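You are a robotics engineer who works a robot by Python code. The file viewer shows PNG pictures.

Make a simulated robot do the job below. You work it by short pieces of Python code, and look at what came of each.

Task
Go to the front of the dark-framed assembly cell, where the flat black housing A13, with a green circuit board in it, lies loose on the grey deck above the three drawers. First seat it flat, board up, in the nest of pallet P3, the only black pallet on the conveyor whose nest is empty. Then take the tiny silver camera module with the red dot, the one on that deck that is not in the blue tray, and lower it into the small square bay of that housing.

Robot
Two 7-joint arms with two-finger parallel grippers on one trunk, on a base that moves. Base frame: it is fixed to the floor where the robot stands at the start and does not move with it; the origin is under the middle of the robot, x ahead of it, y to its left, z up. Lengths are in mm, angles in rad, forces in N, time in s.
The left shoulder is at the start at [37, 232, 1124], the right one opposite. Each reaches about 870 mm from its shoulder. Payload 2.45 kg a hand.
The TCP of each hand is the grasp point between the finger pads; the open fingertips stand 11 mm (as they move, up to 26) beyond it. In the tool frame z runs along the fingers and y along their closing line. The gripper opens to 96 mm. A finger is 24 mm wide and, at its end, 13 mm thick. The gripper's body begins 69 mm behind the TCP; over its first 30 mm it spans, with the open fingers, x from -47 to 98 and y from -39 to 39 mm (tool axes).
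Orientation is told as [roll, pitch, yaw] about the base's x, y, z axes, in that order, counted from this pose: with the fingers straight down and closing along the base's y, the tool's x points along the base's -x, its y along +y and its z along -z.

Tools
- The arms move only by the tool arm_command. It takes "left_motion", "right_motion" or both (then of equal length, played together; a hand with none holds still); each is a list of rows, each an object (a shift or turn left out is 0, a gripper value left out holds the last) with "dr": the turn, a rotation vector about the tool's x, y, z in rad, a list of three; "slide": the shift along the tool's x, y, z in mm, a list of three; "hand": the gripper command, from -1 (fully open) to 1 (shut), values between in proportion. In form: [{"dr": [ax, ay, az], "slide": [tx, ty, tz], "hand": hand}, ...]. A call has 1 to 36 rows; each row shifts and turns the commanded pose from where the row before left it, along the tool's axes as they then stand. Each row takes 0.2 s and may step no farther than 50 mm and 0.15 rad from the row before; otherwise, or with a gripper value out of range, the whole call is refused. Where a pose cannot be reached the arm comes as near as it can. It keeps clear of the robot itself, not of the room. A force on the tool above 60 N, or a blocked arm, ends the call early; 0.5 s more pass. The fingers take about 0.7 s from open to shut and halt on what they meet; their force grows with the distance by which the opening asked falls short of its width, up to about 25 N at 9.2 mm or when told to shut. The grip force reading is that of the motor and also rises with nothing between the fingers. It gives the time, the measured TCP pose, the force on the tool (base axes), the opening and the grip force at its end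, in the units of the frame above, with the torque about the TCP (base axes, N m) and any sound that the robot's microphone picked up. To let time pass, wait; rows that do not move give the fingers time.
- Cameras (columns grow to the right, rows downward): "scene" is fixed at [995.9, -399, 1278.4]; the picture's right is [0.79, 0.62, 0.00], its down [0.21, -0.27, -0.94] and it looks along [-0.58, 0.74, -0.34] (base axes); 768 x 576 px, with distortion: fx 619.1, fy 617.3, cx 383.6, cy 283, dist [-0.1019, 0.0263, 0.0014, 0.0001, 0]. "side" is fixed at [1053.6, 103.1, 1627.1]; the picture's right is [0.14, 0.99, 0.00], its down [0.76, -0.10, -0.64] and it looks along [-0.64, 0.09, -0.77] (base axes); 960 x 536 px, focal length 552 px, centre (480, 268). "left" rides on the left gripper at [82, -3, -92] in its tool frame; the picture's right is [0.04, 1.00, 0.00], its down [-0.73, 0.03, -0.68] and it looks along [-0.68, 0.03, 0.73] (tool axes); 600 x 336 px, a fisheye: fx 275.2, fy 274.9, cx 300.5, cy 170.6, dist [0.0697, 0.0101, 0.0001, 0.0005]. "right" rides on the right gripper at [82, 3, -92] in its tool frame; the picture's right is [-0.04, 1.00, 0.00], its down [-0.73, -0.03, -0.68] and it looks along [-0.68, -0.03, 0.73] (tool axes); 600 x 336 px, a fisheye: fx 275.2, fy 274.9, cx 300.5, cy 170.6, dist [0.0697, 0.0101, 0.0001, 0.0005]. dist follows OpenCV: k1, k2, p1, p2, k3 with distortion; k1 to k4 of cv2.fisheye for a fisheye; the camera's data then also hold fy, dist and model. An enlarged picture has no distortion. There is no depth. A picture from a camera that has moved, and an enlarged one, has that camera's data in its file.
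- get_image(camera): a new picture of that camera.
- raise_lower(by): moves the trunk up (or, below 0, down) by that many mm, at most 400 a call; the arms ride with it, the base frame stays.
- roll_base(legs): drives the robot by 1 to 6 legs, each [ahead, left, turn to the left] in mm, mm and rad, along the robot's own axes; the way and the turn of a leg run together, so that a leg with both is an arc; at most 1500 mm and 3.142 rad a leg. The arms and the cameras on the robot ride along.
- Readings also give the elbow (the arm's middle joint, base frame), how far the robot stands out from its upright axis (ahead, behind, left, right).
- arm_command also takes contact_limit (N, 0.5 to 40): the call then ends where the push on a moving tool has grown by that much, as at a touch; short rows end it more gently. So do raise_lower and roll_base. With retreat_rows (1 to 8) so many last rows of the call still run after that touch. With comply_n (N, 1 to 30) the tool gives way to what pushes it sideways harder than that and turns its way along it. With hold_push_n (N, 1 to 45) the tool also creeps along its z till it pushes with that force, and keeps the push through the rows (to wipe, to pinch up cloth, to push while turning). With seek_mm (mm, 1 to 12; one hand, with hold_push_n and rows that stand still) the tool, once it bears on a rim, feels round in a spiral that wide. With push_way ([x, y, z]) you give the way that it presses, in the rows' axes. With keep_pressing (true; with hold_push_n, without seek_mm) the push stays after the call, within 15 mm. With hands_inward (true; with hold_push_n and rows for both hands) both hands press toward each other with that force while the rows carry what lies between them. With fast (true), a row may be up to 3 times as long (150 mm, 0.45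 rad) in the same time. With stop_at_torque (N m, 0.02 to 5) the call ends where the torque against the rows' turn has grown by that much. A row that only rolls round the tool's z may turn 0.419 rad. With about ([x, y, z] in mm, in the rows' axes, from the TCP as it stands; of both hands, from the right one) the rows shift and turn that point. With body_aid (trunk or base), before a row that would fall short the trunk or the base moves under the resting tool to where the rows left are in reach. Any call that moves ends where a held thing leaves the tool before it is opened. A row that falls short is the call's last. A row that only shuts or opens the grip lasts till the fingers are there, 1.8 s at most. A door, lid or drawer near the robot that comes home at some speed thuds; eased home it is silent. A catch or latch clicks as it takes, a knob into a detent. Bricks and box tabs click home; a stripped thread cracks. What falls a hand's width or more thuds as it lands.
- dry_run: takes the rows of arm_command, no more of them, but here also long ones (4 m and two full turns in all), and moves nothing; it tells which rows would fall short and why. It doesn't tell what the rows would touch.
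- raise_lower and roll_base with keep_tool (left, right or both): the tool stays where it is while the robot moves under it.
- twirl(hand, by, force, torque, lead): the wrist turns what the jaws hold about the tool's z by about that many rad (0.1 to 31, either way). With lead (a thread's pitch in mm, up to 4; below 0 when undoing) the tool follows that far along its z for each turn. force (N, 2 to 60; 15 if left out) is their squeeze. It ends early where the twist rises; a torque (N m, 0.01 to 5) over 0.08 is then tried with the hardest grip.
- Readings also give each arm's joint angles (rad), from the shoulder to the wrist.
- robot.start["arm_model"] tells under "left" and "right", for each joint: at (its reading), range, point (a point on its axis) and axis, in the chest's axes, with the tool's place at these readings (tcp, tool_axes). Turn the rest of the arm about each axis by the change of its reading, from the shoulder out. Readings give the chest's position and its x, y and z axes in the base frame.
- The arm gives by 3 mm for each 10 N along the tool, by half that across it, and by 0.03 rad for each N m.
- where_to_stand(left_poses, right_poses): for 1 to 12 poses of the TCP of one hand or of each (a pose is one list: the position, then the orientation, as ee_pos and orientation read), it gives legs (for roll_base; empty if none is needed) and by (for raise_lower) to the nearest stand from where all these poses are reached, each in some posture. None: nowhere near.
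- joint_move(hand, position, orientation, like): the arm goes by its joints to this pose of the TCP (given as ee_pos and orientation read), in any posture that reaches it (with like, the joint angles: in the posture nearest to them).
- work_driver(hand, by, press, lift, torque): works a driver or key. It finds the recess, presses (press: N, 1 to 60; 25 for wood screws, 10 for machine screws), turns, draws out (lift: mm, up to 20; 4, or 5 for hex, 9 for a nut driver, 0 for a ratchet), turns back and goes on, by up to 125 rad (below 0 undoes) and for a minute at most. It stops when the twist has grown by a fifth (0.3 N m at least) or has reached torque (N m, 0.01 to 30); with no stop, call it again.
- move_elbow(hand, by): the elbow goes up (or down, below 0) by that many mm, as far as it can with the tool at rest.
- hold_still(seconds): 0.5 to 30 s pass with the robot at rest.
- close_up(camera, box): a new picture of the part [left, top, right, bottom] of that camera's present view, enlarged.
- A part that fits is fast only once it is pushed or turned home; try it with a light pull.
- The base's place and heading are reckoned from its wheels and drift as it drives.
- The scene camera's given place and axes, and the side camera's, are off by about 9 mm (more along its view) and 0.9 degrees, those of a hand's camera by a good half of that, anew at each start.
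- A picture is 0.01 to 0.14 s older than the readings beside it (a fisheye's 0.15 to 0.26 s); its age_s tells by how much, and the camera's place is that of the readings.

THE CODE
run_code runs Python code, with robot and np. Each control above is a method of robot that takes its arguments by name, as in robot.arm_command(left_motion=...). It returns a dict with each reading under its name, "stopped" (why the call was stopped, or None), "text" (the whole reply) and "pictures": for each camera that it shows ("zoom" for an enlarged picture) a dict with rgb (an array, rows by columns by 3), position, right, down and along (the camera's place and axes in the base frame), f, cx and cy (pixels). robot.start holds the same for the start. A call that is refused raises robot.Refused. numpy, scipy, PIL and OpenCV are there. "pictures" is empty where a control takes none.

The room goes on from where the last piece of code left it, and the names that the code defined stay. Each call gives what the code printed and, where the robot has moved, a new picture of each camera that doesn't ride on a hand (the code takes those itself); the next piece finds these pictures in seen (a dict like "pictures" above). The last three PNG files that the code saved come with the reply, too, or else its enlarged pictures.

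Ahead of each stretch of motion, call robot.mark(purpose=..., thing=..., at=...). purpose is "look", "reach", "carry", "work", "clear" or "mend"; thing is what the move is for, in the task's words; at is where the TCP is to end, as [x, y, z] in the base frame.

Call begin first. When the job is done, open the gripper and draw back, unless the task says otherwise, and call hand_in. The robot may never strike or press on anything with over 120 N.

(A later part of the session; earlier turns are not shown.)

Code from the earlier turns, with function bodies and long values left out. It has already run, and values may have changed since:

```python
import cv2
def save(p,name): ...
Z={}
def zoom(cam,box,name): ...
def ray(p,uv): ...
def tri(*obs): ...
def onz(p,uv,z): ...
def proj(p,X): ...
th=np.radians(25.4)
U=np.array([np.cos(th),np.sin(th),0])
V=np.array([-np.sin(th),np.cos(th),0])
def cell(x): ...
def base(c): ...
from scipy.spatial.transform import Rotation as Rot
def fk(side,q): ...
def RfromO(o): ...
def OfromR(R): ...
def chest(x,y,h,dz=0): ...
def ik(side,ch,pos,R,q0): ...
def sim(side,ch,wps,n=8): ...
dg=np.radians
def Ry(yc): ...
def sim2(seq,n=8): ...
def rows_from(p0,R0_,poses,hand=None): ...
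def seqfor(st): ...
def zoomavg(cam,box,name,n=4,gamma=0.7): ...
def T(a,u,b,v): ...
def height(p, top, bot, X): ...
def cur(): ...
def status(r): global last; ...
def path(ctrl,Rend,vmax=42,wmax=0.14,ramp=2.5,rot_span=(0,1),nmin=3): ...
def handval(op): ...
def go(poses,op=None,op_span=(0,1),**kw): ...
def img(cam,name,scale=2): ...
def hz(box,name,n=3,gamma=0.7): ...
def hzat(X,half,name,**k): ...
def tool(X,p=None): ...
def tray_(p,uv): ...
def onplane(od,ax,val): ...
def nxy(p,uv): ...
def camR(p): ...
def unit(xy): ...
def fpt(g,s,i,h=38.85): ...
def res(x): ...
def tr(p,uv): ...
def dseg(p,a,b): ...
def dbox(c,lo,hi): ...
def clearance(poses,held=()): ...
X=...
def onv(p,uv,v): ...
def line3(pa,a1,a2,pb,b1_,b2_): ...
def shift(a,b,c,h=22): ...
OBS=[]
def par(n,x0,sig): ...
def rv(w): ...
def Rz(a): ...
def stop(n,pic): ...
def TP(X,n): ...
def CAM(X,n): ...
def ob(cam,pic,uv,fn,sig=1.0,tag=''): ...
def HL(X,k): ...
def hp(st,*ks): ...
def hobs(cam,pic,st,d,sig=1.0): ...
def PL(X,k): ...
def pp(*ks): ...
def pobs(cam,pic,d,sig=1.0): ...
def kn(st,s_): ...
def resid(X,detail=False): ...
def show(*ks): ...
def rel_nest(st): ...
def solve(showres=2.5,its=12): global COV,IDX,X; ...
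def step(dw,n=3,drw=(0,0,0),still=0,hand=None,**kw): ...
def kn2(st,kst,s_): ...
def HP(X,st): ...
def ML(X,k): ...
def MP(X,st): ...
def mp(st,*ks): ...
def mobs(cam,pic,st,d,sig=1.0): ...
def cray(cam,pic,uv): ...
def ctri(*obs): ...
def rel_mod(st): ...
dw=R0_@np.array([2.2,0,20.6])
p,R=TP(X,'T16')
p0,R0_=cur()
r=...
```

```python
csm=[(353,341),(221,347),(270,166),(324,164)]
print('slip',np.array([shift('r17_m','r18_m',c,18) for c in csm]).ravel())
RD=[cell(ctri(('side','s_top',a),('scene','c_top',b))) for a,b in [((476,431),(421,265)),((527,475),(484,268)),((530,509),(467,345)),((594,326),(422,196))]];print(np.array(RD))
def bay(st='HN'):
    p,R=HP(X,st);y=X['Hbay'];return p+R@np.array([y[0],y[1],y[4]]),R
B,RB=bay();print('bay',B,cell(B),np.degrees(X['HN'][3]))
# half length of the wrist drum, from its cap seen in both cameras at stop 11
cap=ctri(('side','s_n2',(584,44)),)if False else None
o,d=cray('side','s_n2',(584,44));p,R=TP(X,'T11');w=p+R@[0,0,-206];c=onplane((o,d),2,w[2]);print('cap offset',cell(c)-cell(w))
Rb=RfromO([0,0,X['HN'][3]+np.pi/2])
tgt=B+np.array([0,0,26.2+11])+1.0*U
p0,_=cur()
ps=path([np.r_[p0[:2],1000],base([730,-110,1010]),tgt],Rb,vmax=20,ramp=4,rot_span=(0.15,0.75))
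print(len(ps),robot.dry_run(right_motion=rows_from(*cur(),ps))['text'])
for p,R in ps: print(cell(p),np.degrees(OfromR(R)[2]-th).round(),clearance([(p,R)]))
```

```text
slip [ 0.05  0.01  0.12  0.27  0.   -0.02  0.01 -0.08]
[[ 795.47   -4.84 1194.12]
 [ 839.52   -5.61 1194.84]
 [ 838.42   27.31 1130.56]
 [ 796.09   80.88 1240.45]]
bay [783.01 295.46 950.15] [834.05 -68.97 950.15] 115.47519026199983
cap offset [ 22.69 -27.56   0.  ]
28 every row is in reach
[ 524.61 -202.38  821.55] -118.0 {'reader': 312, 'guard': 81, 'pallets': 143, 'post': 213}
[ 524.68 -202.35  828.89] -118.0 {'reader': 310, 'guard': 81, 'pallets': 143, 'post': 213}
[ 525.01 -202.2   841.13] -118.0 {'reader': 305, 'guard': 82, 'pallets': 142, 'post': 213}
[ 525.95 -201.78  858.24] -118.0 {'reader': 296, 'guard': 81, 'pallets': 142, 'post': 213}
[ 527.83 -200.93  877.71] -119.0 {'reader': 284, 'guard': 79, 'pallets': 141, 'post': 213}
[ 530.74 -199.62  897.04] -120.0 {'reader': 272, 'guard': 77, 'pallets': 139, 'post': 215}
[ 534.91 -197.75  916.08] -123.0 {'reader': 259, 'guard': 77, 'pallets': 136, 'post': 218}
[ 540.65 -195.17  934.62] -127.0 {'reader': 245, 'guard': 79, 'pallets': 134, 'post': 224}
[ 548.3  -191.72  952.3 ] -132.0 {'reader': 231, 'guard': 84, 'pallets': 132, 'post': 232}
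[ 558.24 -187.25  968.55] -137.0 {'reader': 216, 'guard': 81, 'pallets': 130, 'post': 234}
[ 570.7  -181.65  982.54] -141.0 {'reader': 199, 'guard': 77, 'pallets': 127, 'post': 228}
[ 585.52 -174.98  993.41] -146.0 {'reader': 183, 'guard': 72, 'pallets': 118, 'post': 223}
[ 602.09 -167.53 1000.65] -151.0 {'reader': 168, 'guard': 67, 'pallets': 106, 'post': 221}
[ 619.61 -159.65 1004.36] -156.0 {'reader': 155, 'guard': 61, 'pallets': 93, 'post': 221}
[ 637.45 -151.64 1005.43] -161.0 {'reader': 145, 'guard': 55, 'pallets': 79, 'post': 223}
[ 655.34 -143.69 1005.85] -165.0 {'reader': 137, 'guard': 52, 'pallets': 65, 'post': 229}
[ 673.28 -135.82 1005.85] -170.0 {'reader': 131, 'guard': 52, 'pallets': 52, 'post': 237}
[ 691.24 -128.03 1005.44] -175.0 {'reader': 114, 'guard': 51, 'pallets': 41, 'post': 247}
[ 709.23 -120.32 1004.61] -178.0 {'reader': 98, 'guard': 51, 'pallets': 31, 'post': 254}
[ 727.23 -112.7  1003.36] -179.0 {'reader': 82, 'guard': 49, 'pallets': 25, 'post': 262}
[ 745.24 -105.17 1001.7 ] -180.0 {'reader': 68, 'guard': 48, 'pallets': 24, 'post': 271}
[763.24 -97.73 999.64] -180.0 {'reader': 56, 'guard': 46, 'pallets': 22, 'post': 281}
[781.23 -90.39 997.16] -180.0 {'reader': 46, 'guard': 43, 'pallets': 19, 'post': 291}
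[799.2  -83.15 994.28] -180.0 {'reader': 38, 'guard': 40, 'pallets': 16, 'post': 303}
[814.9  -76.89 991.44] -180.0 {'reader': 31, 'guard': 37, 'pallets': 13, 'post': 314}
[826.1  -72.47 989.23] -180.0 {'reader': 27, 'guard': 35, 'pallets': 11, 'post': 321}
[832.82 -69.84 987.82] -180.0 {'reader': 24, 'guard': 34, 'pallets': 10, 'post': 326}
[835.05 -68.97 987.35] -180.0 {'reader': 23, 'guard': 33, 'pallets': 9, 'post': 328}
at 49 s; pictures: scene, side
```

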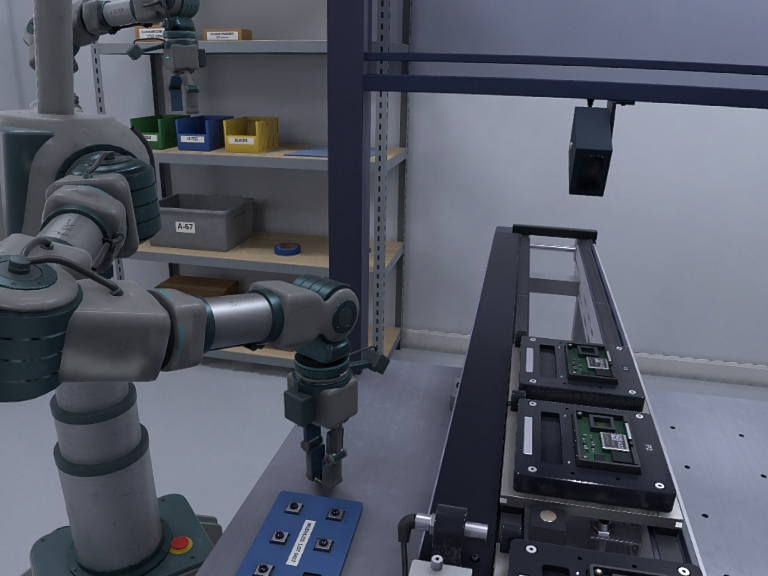

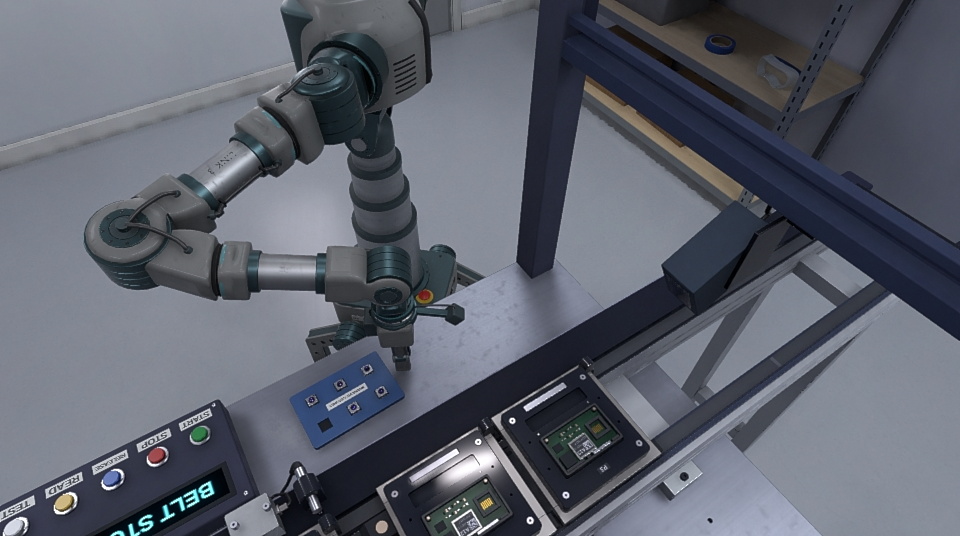

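```python
tgt=B+np.array([0,0,26.2+10])+1.5*U
ps=path([np.r_[p0[:2],1000],base([745,-104,1012]),tgt],Rb,vmax=20,ramp=4,rot_span=(0.15,0.75))
robot.mark(purpose='carry',thing='camera module with the red dot',at=tgt.tolist())
r=go(ps+[ps[-1]])
hz([255,85,355,185],'r19_m',gamma=0.6)
print('slip',np.array([shift('r18_m','r19_m',c,12) for c in csm]).ravel())
hz([150,0,450,200],'r19_w',gamma=0.5)
zoomavg('scene',[555,290,635,385],'c_b1',gamma=0.5)
zoomavg('side',[538,392,636,478],'s_b1',gamma=0.5);
```

```text
t 54.8 stopped None | pos [782.6 295.3 986.7] cell [833.61 -68.93 986.7 ] rpy [   0.      0.46 -154.53] yawc -179.93 F [1.0, 0.4, -0.1] T [-0.02, -0.04, 0.01] open 16.0 grip 11.3
   q [1.738, 1.171, -1.442, 1.037, -1.655, 1.756, 0.674] elbow [ 565.57 -239.66 1139.2 ] chest [52.9, 21.3, 1121.5]
slip [ 256.06 -371.36   -0.56   -0.15   27.87   60.84    7.8    73.36]
at 55 s; pictures: scene, side, r19_w.png, c_b1.png, s_b1.png
```

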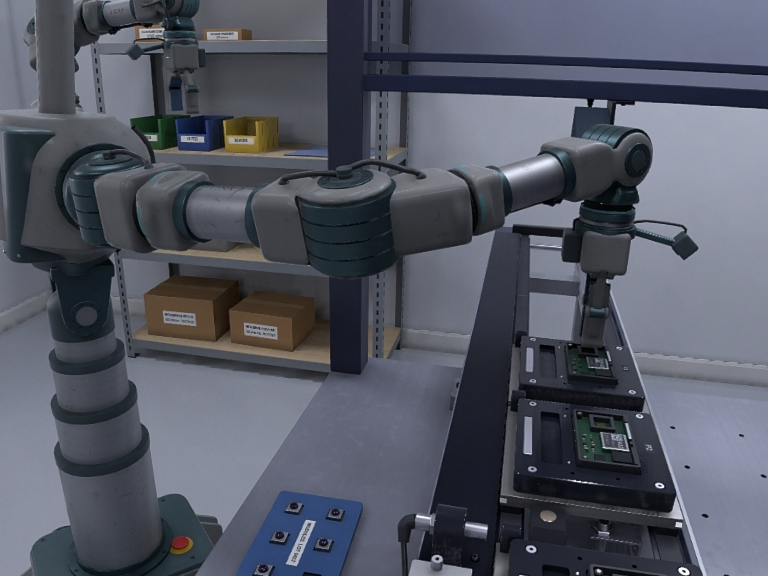

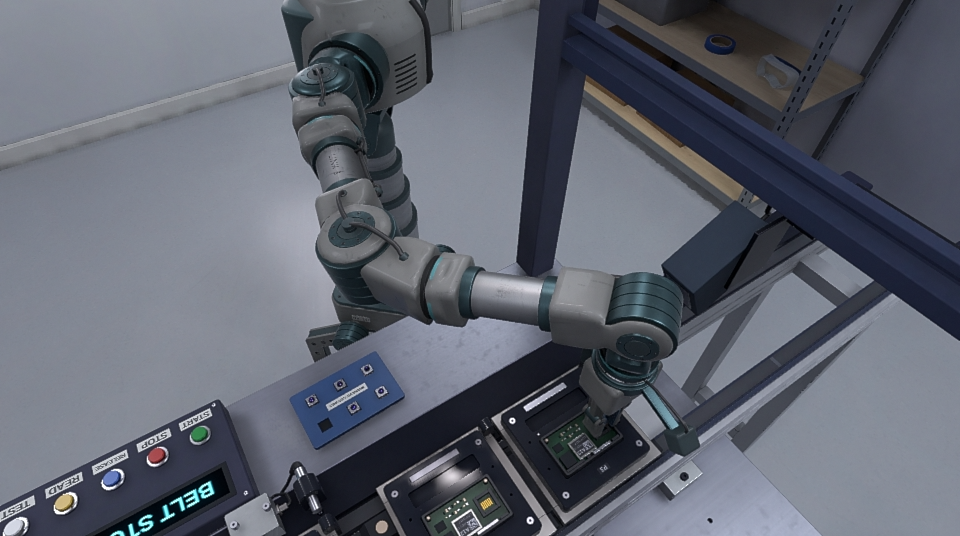

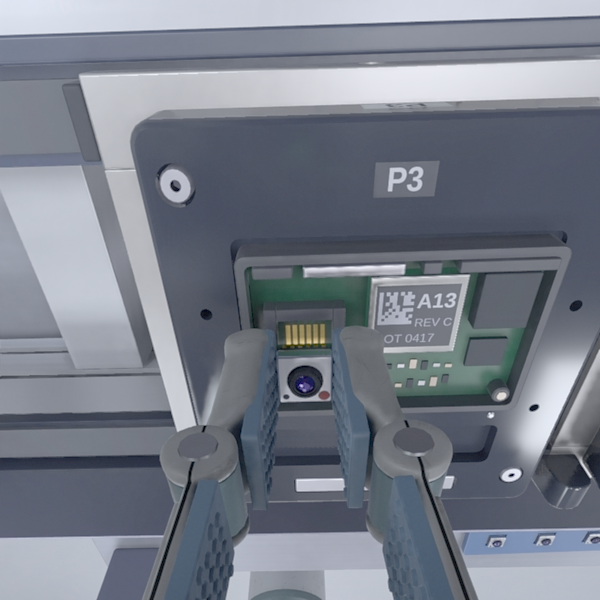

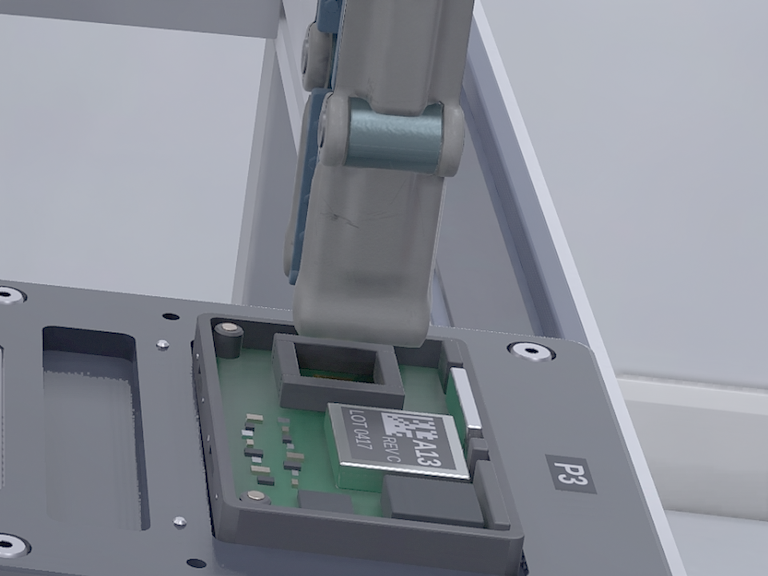

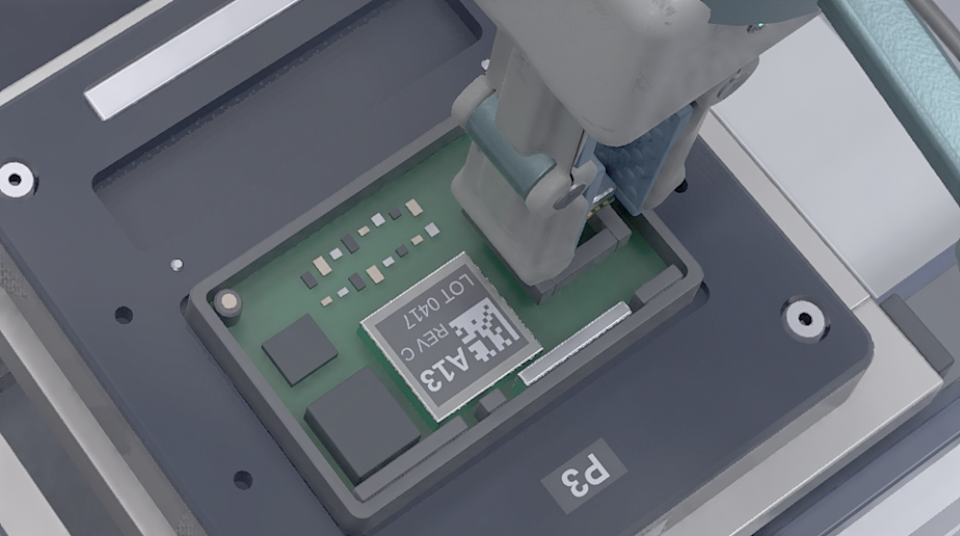

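```python
hz([250,60,360,170],'r19_b',gamma=0.55,n=6)
hz([335,45,455,165],'r19_s',gamma=0.55,n=4)
zoomavg('side',[578,403,618,441],'s_b1z',gamma=0.5,n=6);
```

```text
at 55 s; pictures: r19_b.png, r19_s.png, s_b1z.png
```

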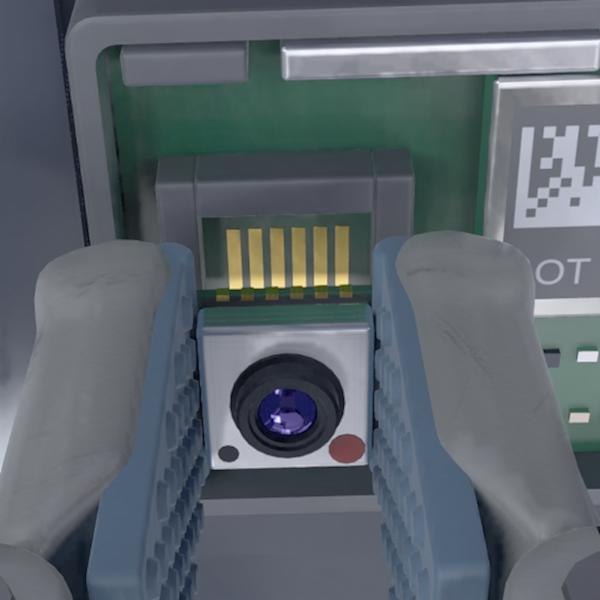

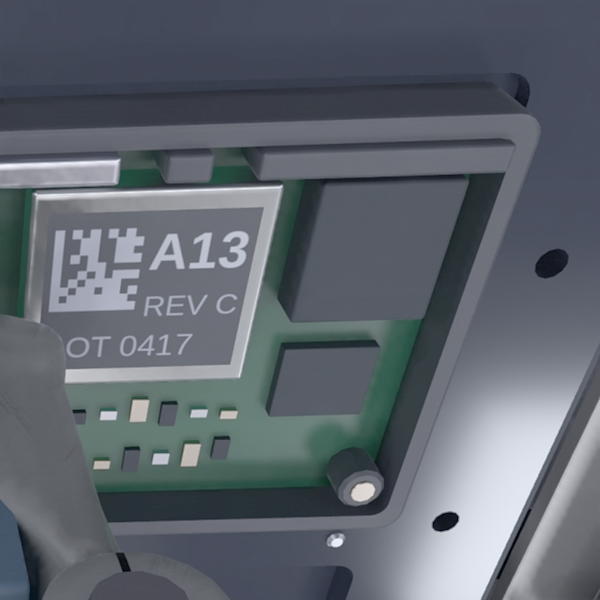

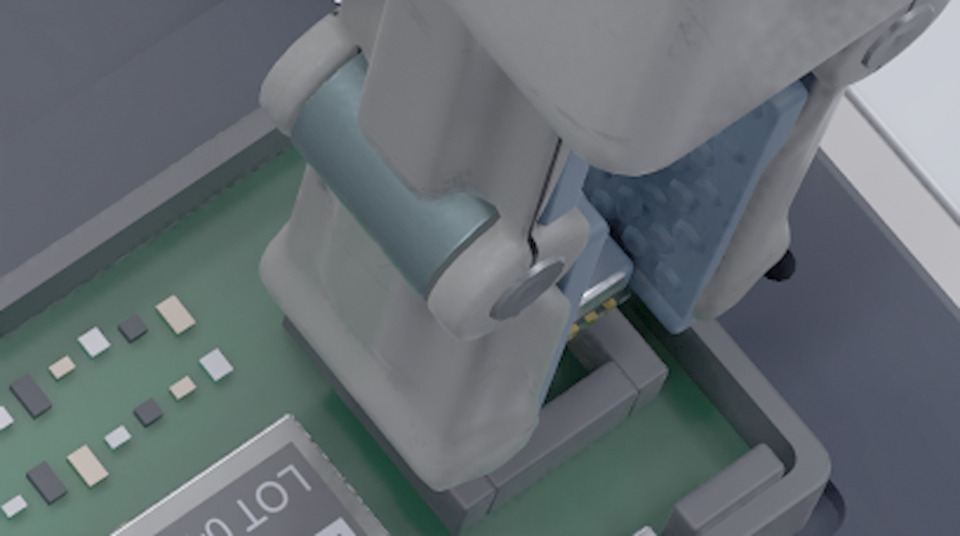

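```python
MG0=RfromO([0,0,-np.pi/2]).T
par('MG',[-1.5,0,20,0,0,0],[3,3,3,.005,.005,.02]);stop('T18','r18_m');stop('T19','r19_b')
mobs('T18','r18_m','T18',{'red':(353.5,341),'blk':(221,347),'t-+':(186,213),'t++':(381,207),'t+-':(379,358),'t--':(197.5,363)},1.2)
mobs('scene','c_m4','T18',{'blk':(324,374)})
for s_,uv in [((-1,-1),(212,103)),((-1,1),(418,222))]: ob('scene','c_m4',uv,kn('T18',s_),1.2,'kn')
for s_,uv in [((1,-1),(198.5,445)),((1,1),(413.5,439))]: ob('T19','r19_w',uv,kn2('T19','T18',s_),1.2,'kn')
for s_,uv in [((1,1),(530,290)),((1,-1),(898,40))]: ob('side','s_b1z',uv,kn2('T19','T18',s_),3,'kn')
mobs('T19','r19_b','T19',{'red':(346.5,448.5),'blk':(228.5,454)})
hobs('T19','r19_b','HN',{'i+-':(201,218),'i--':(371.5,212.5),'o+-':(155,185),'o--':(414,176.5),'s+-':(494,77)})
hobs('T19','r19_s','HN',{'s--':(284,182),'s-+':(241,378),'b1':(363,491)},1.5)
pobs('T19','r19_s',dict(b2=(336,540),h3=(445.5,521.5),h4=(551.5,263.5)),1.5)
pobs('T19','r19_w',dict(s4=(175,185.5),h2=(206.5,314.5),s2=(511,475)),.8)
solve(3,its=5);show('MG','KT18','Hbay','Msz','T19')
def rel_bay(st):
    def f(X_):
        m,M=MP(X_,st);p,R=HP(X_,'HN');y=X_['Hbay'];Bc=p+R@np.array([y[0],y[1],y[4]])
        d=m-M[:,2]*X_['Msz'][2]-Bc;w=Rot.from_matrix(M@(R@Rz(np.pi)).T).as_rotvec()
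        return np.r_[cell(d),np.degrees(cell(w))]
    x=np.concatenate([X[k] for k in IDX]);un=lambda x:{k:x[IDX[k]] for k in IDX};f0=f(un(x))
    J=np.array([(f(un(x+1e-5*e))-f0)/1e-5 for e in np.eye(len(x))]).T
    print('module foot from bay mouth (u,v,z, turns)',f0,'+-',np.sqrt(np.diag(J@COV@J.T)));return f0
e19=rel_bay('T19')
```

```text
rms 0.800050357206528
   ('c_bay', (394, 366), 'o+-') [-0.82 -3.32]
   ('c_n2', (393, 279), 's-+') [ 3.58 -1.51]
   ('s_g1', (689, 90), 'kn') [-1.69  3.74]
   ('r19_b', (201, 218), 'i+-') [-3.68  0.36]
MG [-1.42  -0.143 19.629  0.     0.004 -0.002] +- [0.157 0.068 2.39  0.005 0.005 0.005]
KT18 [ 20.748 -22.185] +- [0.106 2.394]
Hbay [27.186 -0.07  12.107  8.421 -0.017  5.616] +- [0.288 0.067 0.031 0.023 0.47  0.184]
Msz [7.446 7.919 6.333 1.451] +- [0.025 0.038 0.087 0.167]
T19 [ 1.052  0.558  0.862 -0.002 -0.002 -0.001] +- [0.344 0.347 0.351 0.002 0.002 0.002]
module foot from bay mouth (u,v,z, turns) [-0.15  0.23 12.24 -0.11 -0.76 -0.03] +- [0.2  0.07 0.32 0.31 0.34 0.29]
at 55 s; pictures: none, as the robot has not moved
```

```python
dw=base([0.35,-0.2,-9.8])
robot.mark(purpose='carry',thing='camera module with the red dot',at=(cur()[0]+dw).tolist())
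r=step(dw,n=5,drw=V*dg(0.5),still=1)
hz([150,0,450,200],'r20_w',gamma=0.5,n=4)
hz([250,60,360,170],'r20_b',gamma=0.55,n=6)
zoomavg('side',[578,403,618,441],'s_b2z',gamma=0.5,n=6);
```

```text
t 56.0 stopped None | pos [783.2 296.2 977. ] cell [834.54 -68.37 977.  ] rpy [   0.23   -0.17 -154.58] yawc -179.98 F [0.3, 0.4, 0.7] T [-0.01, -0.01, 0.02] open 16.0 grip 11.7
   q [1.719, 1.168, -1.445, 1.026, -1.648, 1.744, 0.667] elbow [ 570.13 -239.39 1136.9 ] chest [52.9, 21.3, 1121.5]
at 56 s; pictures: scene, side, r20_w.png, r20_b.png, s_b2z.png
```

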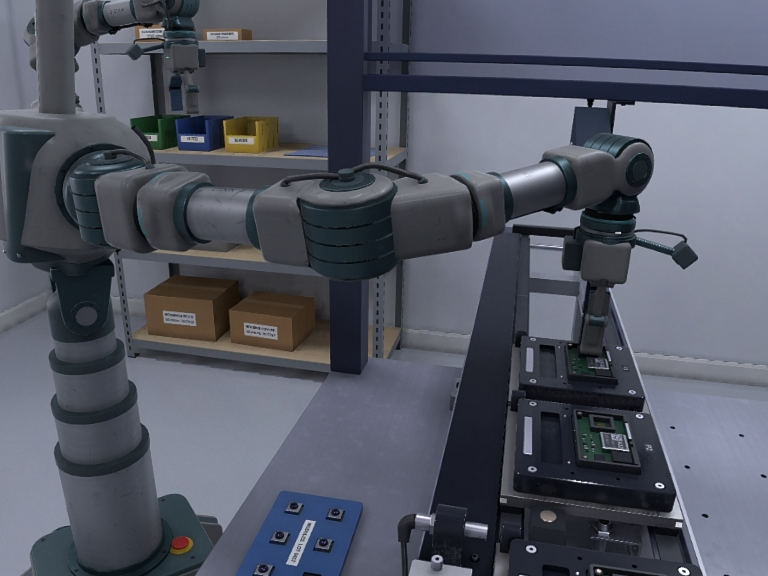

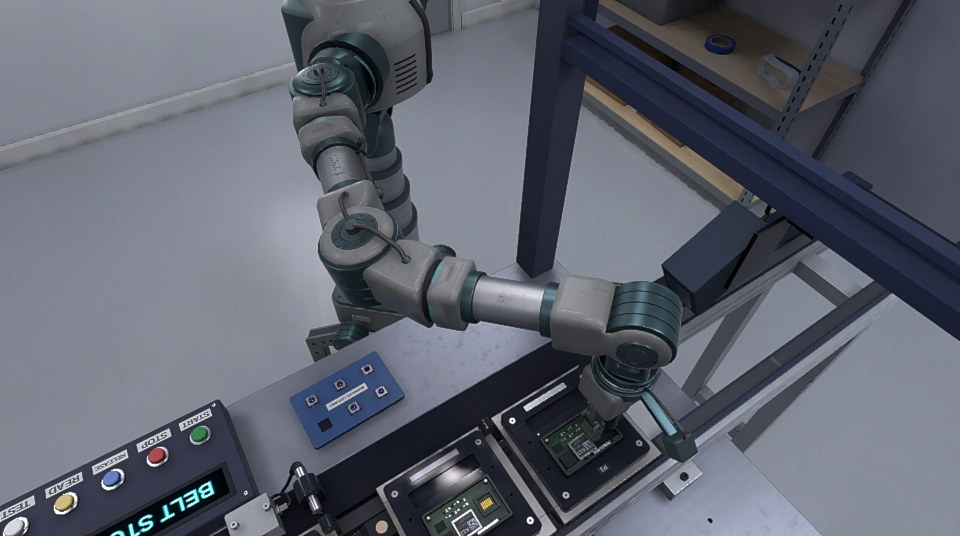

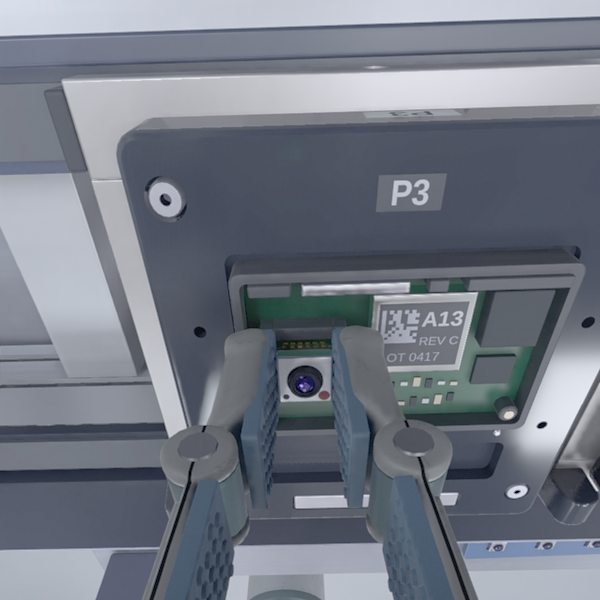

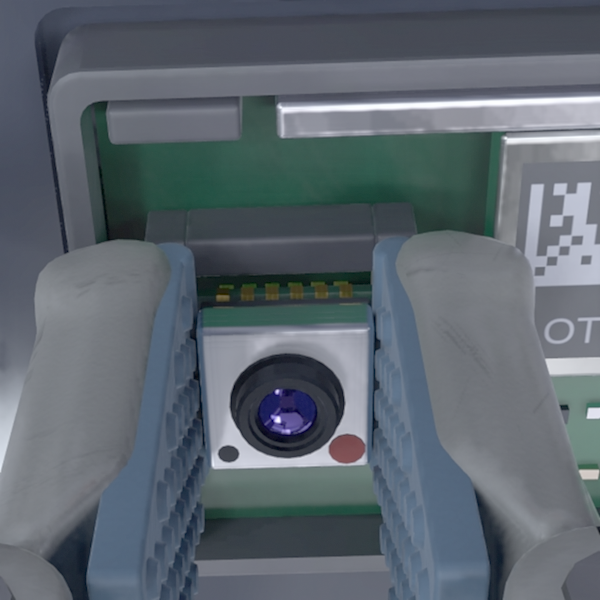

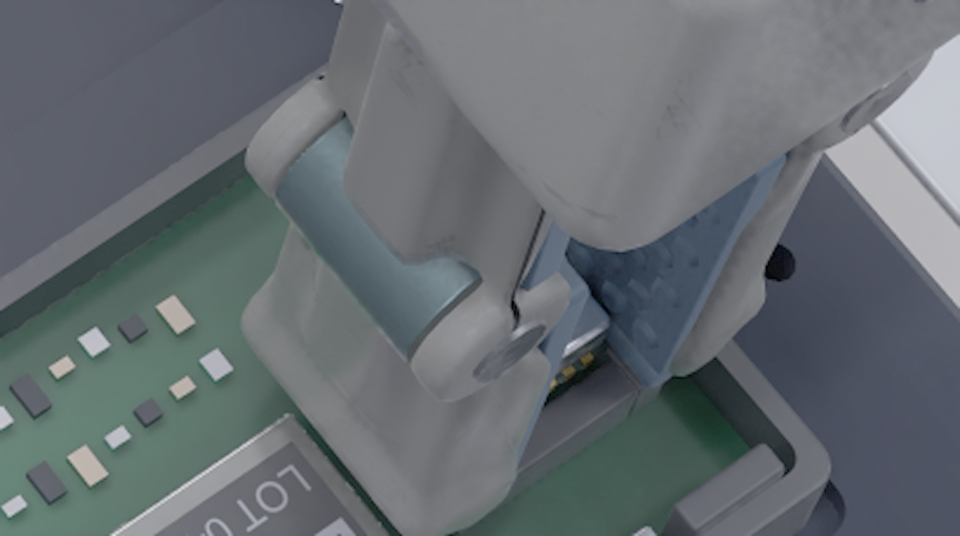

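```python
def Kof(pic): p=Z[pic];return np.array([[p['f'],0,p['cx']],[0,p['f'],p['cy']],[0,0,1]])
def Hplane(cam,pic,z):
    p,R=CAM(X,cam);return Kof(pic)@R.T@np.array([[1,0,-p[0]],[0,1,-p[1]],[0,0,z-p[2]]])
def gray(pic): return np.sqrt(cv2.cvtColor(np.float32(Z[pic]['rgb']),cv2.COLOR_RGB2GRAY))
def track(c0,p0_,uv,z,c1,p1,h=11,sr=9):
    Hm=Hplane(c1,p1,z)@np.linalg.inv(Hplane(c0,p0_,z));G=gray(p1);W=cv2.warpPerspective(gray(p0_),Hm,G.shape[::-1],flags=cv2.INTER_CUBIC)
    q=Hm@np.r_[uv,1];q=q[:2]/q[2];x,y=q.round().astype(int)
    if min(x,y)<h+sr or x+h+sr>=G.shape[1] or y+h+sr>=G.shape[0]: return None,0
    m=cv2.matchTemplate(G[y-h-sr:y+h+sr+1,x-h-sr:x+h+sr+1],W[y-h:y+h+1,x-h:x+h+1],cv2.TM_CCOEFF_NORMED)
    j,i=np.unravel_index(m.argmax(),m.shape)
    if min(i,j)==0 or max(i,j)==2*sr: return None,0
    sub=lambda a,b,c:0.5*(a-c)/(a-2*b+c)
    return q+[i-sr+sub(*m[j,i-1:i+2]),j-sr+sub(*m[j-1:j+2,i])],m.max()
def addstop(st,w,b):
    stop(st,b);solve(99,its=1)
    for k,uv in dict(s4=(175,185.5),h2=(206.5,314.5),s2=(511,475),h3=(534,407.5),b2=(490.5,415.5)).items():
        q,c=track('T19','r19_w',uv,X['PP'][2],st,w,h=9 if k[0]!='s' else 16);print(k,q,round(float(c),2))
        if c>.8: pobs(st,w,{k:q},.5)
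    for k,uv,src,dst in [('b1',(500.5,395.5),'r19_w',w),('s--',(471.5,274),'r19_w',w),('s-+',(454,352),'r19_w',w),('s+-',(494,77),'r19_b',b)]:
        q,c=track('T19',src,uv,X['HN'][2],st,dst,sr=14);print(k,q,round(float(c),2))
        if c>.8: hobs(st,dst,'HN',{k:q},.8)
pobs('T19','r19_w',dict(h3=(534,407.5),b2=(490.5,415.5)),.8);hobs('T19','r19_w','HN',{'b1':(500.5,395.5)},.8)
addstop('T20','r20_w','r20_b')
hobs('T20','r20_b','HN',[('i+- i--',(210,276.5)),('i+- i--',(360,271.5))])
for s_,uv in [((1,1),(511,354))]: ob('side','s_b2z',uv,kn2('T20','T18',s_),3,'kn')
solve(3,its=5);e19=rel_bay('T19');e20=rel_bay('T20')
# direct check sideways: the seams of the bay's near wall against the module's middle
p,R=TP(X,'T20')
def tl(cam,pic,uv): o,d=cray(cam,pic,uv);return R.T@(o-p),R.T@d
zb=(R.T@(bay()[0]-p))[2]
print([onplane(tl('T20','r20_b',uv),2,zb+5.6) for uv in [(187,210),(372,204),(148,211),(414,203)]])
print([onplane(tl('T20','r20_b',uv),2,X['MG'][2]+5.3) for uv in [(223,296),(346,292)]])
```

```text
rms 0.7901783397561355
s4 [165.01 199.22] 0.98
h2 [200.22 332.11] 0.99
s2 [516.92 491.66] 0.96
h3 [542.18 424.89] 0.96
b2 [496.88 433.22] 0.91
b1 [508.06 414.28] 0.98
s-- [479.65 291.82] 0.98
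s-+ [459.86 370.36] 0.94
s+- None 0.0
rms 0.7963959257362182
   ('c_bay', (394, 366), 'o+-') [-0.79 -3.29]
   ('c_n2', (393, 279), 's-+') [ 3.6  -1.48]
   ('s_g1', (689, 90), 'kn') [-1.58  3.86]
   ('r19_b', (201, 218), 'i+-') [-3.71  0.29]
module foot from bay mouth (u,v,z, turns) [-0.15  0.23 12.24 -0.11 -0.71 -0.  ] +- [0.2  0.07 0.32 0.31 0.34 0.29]
module foot from bay mouth (u,v,z, turns) [ 0.4  -0.16  2.16 -0.3  -0.02  0.09] +- [0.21 0.11 0.32 0.31 0.34 0.29]
[array([10.29, -8.91, 33.71]), array([10.35,  8.05, 33.71]), array([ 10.31, -12.5 ,  33.71]), array([10.33, 11.89, 33.71])]
[array([ 6.45, -5.59, 24.91]), array([ 6.5 ,  5.36, 24.91])]
at 56 s; pictures: none, as the robot has not moved
```

```python
p0,R0_=cur();lat=R0_.T@base([-0.45,0.25,0])
robot.mark(purpose='carry',thing='camera module with the red dot',at=(p0+base([-0.45,0.25,-3.3])).tolist())
rows=[{'slide':[lat[0],lat[1],0.5]}]+[{'slide':[0,0,0.56]}]*5+[{},{}]
r=robot.arm_command(right_motion=rows,contact_limit=2.5);status(r)
hz([150,0,450,200],'r21_w',gamma=0.5,n=4)
hz([250,60,360,170],'r21_b',gamma=0.55,n=6)
zoomavg('side',[578,403,618,441],'s_b3z',gamma=0.5,n=6)
addstop('T21','r21_w','r21_b');solve(4,its=4);e21=rel_bay('T21')
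```

```text
t 57.7 stopped stopped in row 6 (right hand): the force on the tool changed by as much as was asked; the commanded pose now lies on the row's line, as far along as the tool got | pos [784.1 295.6 974.9] cell [835.1 -69.3 974.9] rpy [   0.11   -0.17 -154.58] yawc -179.98 F [1.8, 0.3, 1.3] T [0.01, 0.0, 0.02] open 16.0 grip 12.0
   q [1.714, 1.169, -1.443, 1.03, -1.646, 1.738, 0.668] elbow [ 566.98 -240.88 1134.4 ] chest [52.8, 21.3, 1121.5]
rms 0.7870402011603945
s4 [162.82 198.51] 0.99
h2 [198.98 333.87] 0.99
s2 [520.15 495.6 ] 0.97
h3 [546.3  428.12] 0.94
b2 [500.01 437.29] 0.73
b1 [512.   418.91] 0.99
s-- [484.09 295.24] 0.98
s-+ [463.5  374.48] 0.93
s+- [509.88 143.78] 0.93
rms 0.8005147709133345
module foot from bay mouth (u,v,z, turns) [-0.17 -0.07 -0.33 -0.03  0.24  0.12] +- [0.2  0.09 0.31 0.31 0.34 0.29]
at 58 s; pictures: scene, side, r21_w.png, r21_b.png, s_b3z.png
```

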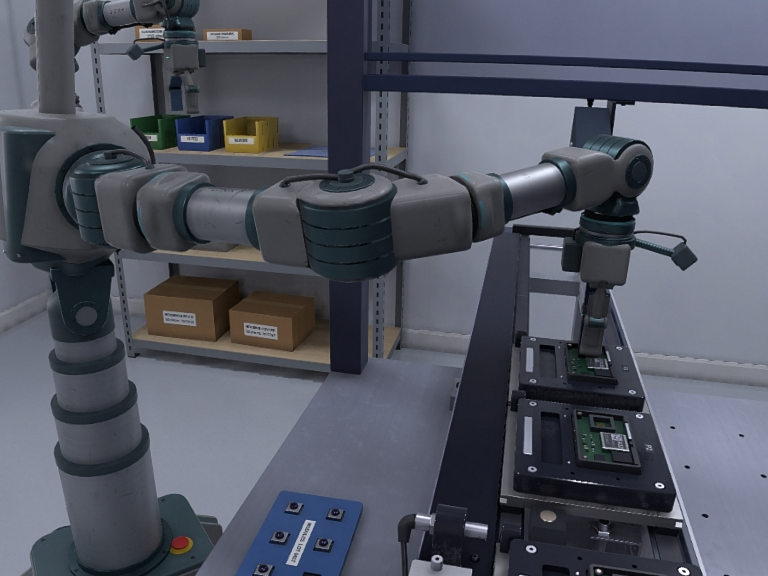

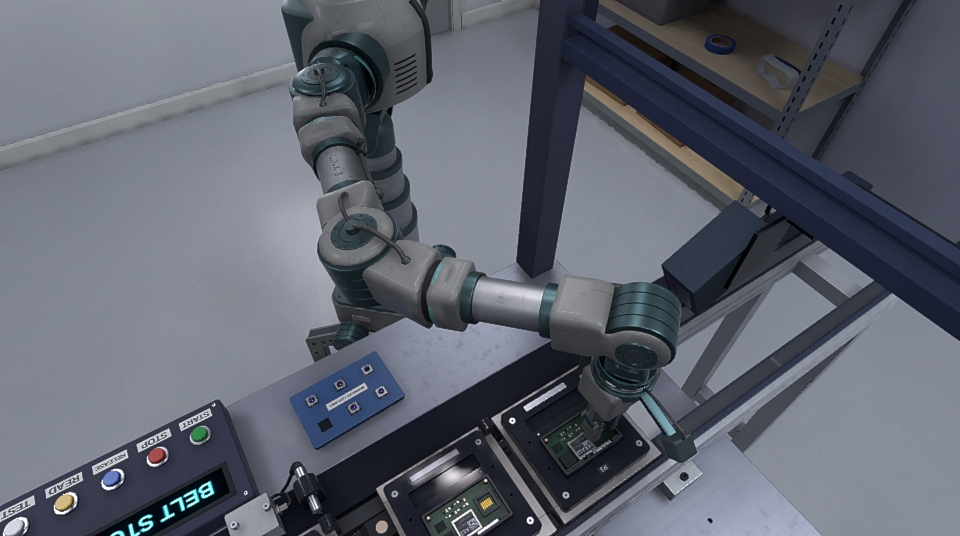

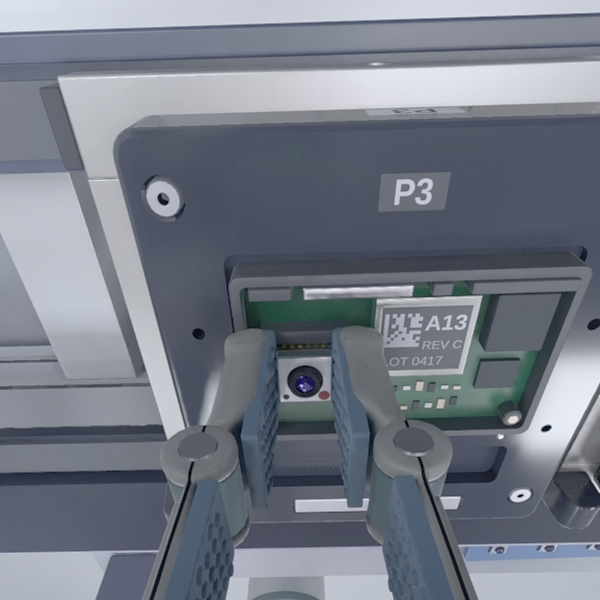

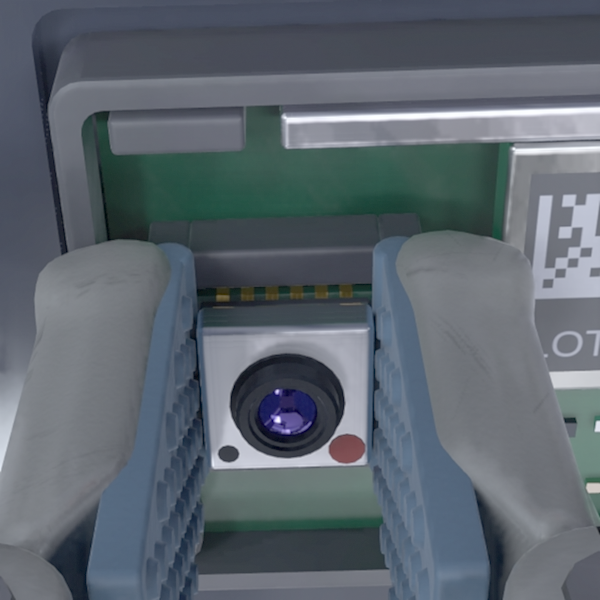

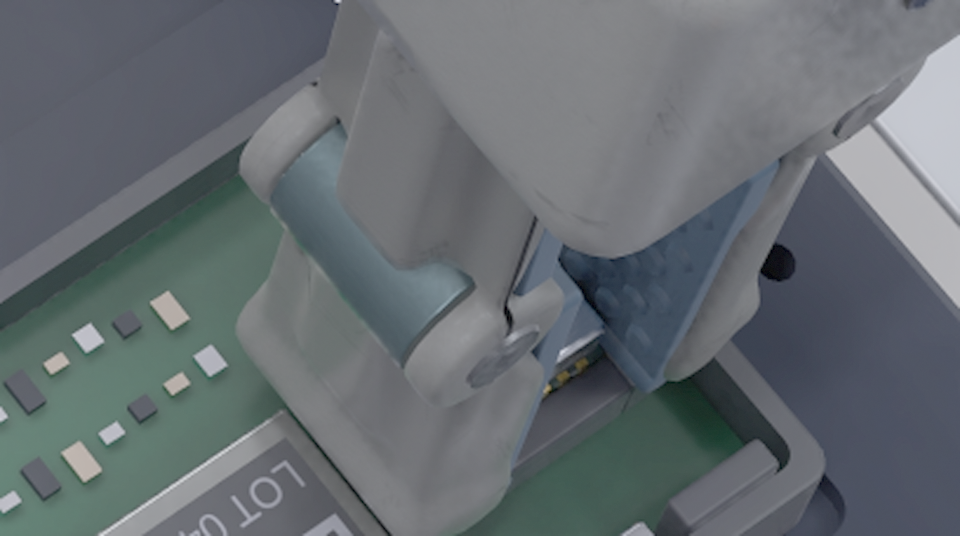

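```python
par('HN2',X['HN'].copy(),[2,2,.05,.03,.001,.001])
new=[]
for o in OBS:
    if o[0]=='T21' and o[4][2] in ('b1','s--','s-+','s+-'): new.append((o[0],o[1],o[2],hp('HN2',o[4][2]),o[4]))
    else: new.append(o)
OBS[:]=new
zoomavg('side',[538,402,626,478],'s_hn2',gamma=0.5);zoomavg('scene',[562,338,620,386],'c_hn2',gamma=0.5)
for cam,a,b,d in (('side','s_hn','s_hn2',{'b1':(231,271)}),('scene','c_hn','c_hn2',{'b1':(181,405.5),'b2':(128,75)})):
    for k,uv in d.items():
        q,c=track(cam,a,uv,X['HN'][2],cam,b,h=14,sr=14);print(k,q-uv,c);hobs(cam,b,'HN2',{k:q},1.0)
ob('side','s_b3z',(504,358),kn2('T21','T18',(1,1)),3,'kn')
solve(4,its=4);rel_nest('HN');rel_nest('HN2')
m,M=MP(X,'T21');Bc,R=bay('HN2');print('foot from mouth',cell(m-M[:,2]*X['Msz'][2]-Bc),np.degrees(cell(Rot.from_matrix(M@(R@Rz(np.pi)).T).as_rotvec())))
hz([275,90,335,135],'r21_z',gamma=0.45,n=8);
```

```text
b1 [-2.93 -1.97] 0.9944296
b1 [-6.62  0.34] 0.9326831
b2 [-5.74 -0.  ] 0.9864765
rms 0.7960476745554028
housing in nest axes [-0.67 -0.51  7.09] [-0.02 -0.05  0.61]
housing in nest axes [-1.21 -0.6   7.1 ] [-0.05 -0.12  0.62]
foot from mouth [ 0.22  0.02 -0.07] [-0.1   0.01  0.04]
at 58 s; pictures: s_hn2.png, c_hn2.png, r21_z.png
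```

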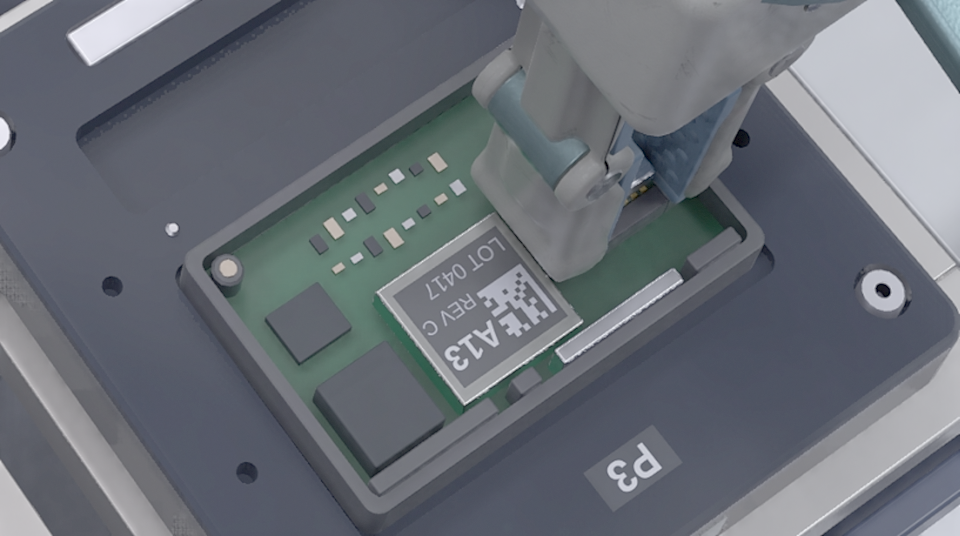

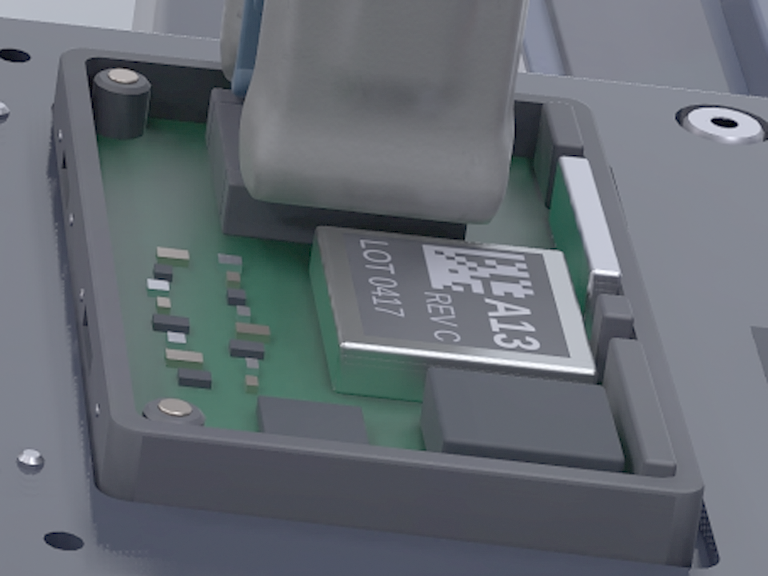

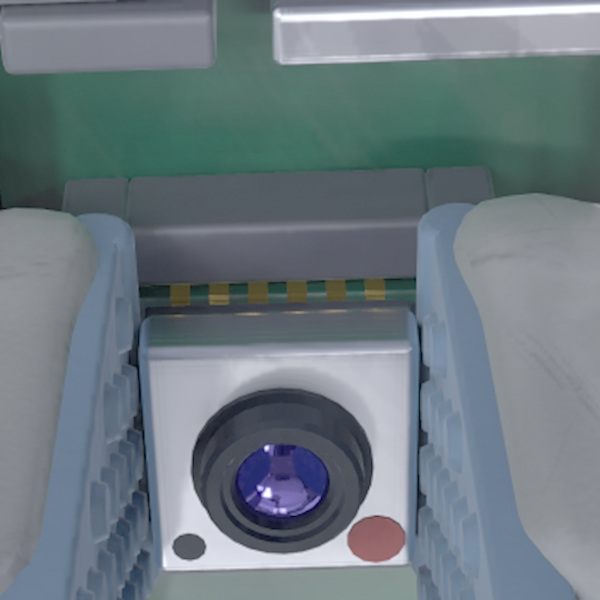

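```python
p0,R0_=cur();d=R0_.T@base([-0.1,0,0.45])
robot.mark(purpose='carry',thing='camera module with the red dot',at=(p0+base([-0.1,0,0.45])).tolist())
r=robot.arm_command(right_motion=[{'slide':d.tolist()},{},{},{}]);status(r)
hz([150,0,450,200],'r22_w',gamma=0.5,n=4)
hz([250,60,360,170],'r22_b',gamma=0.55,n=6)
zoomavg('scene',[562,338,620,386],'c_hn3',gamma=0.5)
zoomavg('side',[578,403,618,441],'s_b4z',gamma=0.5,n=6)
hz([275,90,335,135],'r22_z',gamma=0.45,n=8)
print('hand cam',[shift('r21_b','r22_b',c,15) for c in [(283,147),(244,149),(510,146),(346,448)]])
print('scene: boss, finger',[shift('c_hn2','c_hn3',c,18) for c in [(174,406),(490,210),(240,85)]])
print('side: part, finger',[shift('s_b3z','s_b4z',c,22) for c in [(170,311),(504,358),(648,385)]])
```

```text
t 58.6 stopped None | pos [784.1 295.6 974.9] cell [835.1 -69.3 974.9] rpy [   0.11   -0.17 -154.58] yawc -179.98 F [0.3, -0.3, 0.4] T [0.02, 0.01, -0.02] open 16.0 grip 11.5
   q [1.714, 1.169, -1.443, 1.03, -1.646, 1.738, 0.668] elbow [ 566.98 -240.88 1134.4 ] chest [52.7, 21.4, 1121.5]
hand cam [array([-0.91, -0.43]), array([-0.65, -0.75]), array([-0.88, -0.54]), array([ 0.01, -0.02])]
scene: boss, finger [array([-0.17,  0.19]), array([-0.1 ,  0.18]), array([-0.07,  0.19])]
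side: part, finger [array([-0.38,  0.23]), array([-0.65,  0.21]), array([-0.59,  0.24])]
at 59 s; pictures: scene, side, c_hn3.png, s_b4z.png, r22_z.png
```

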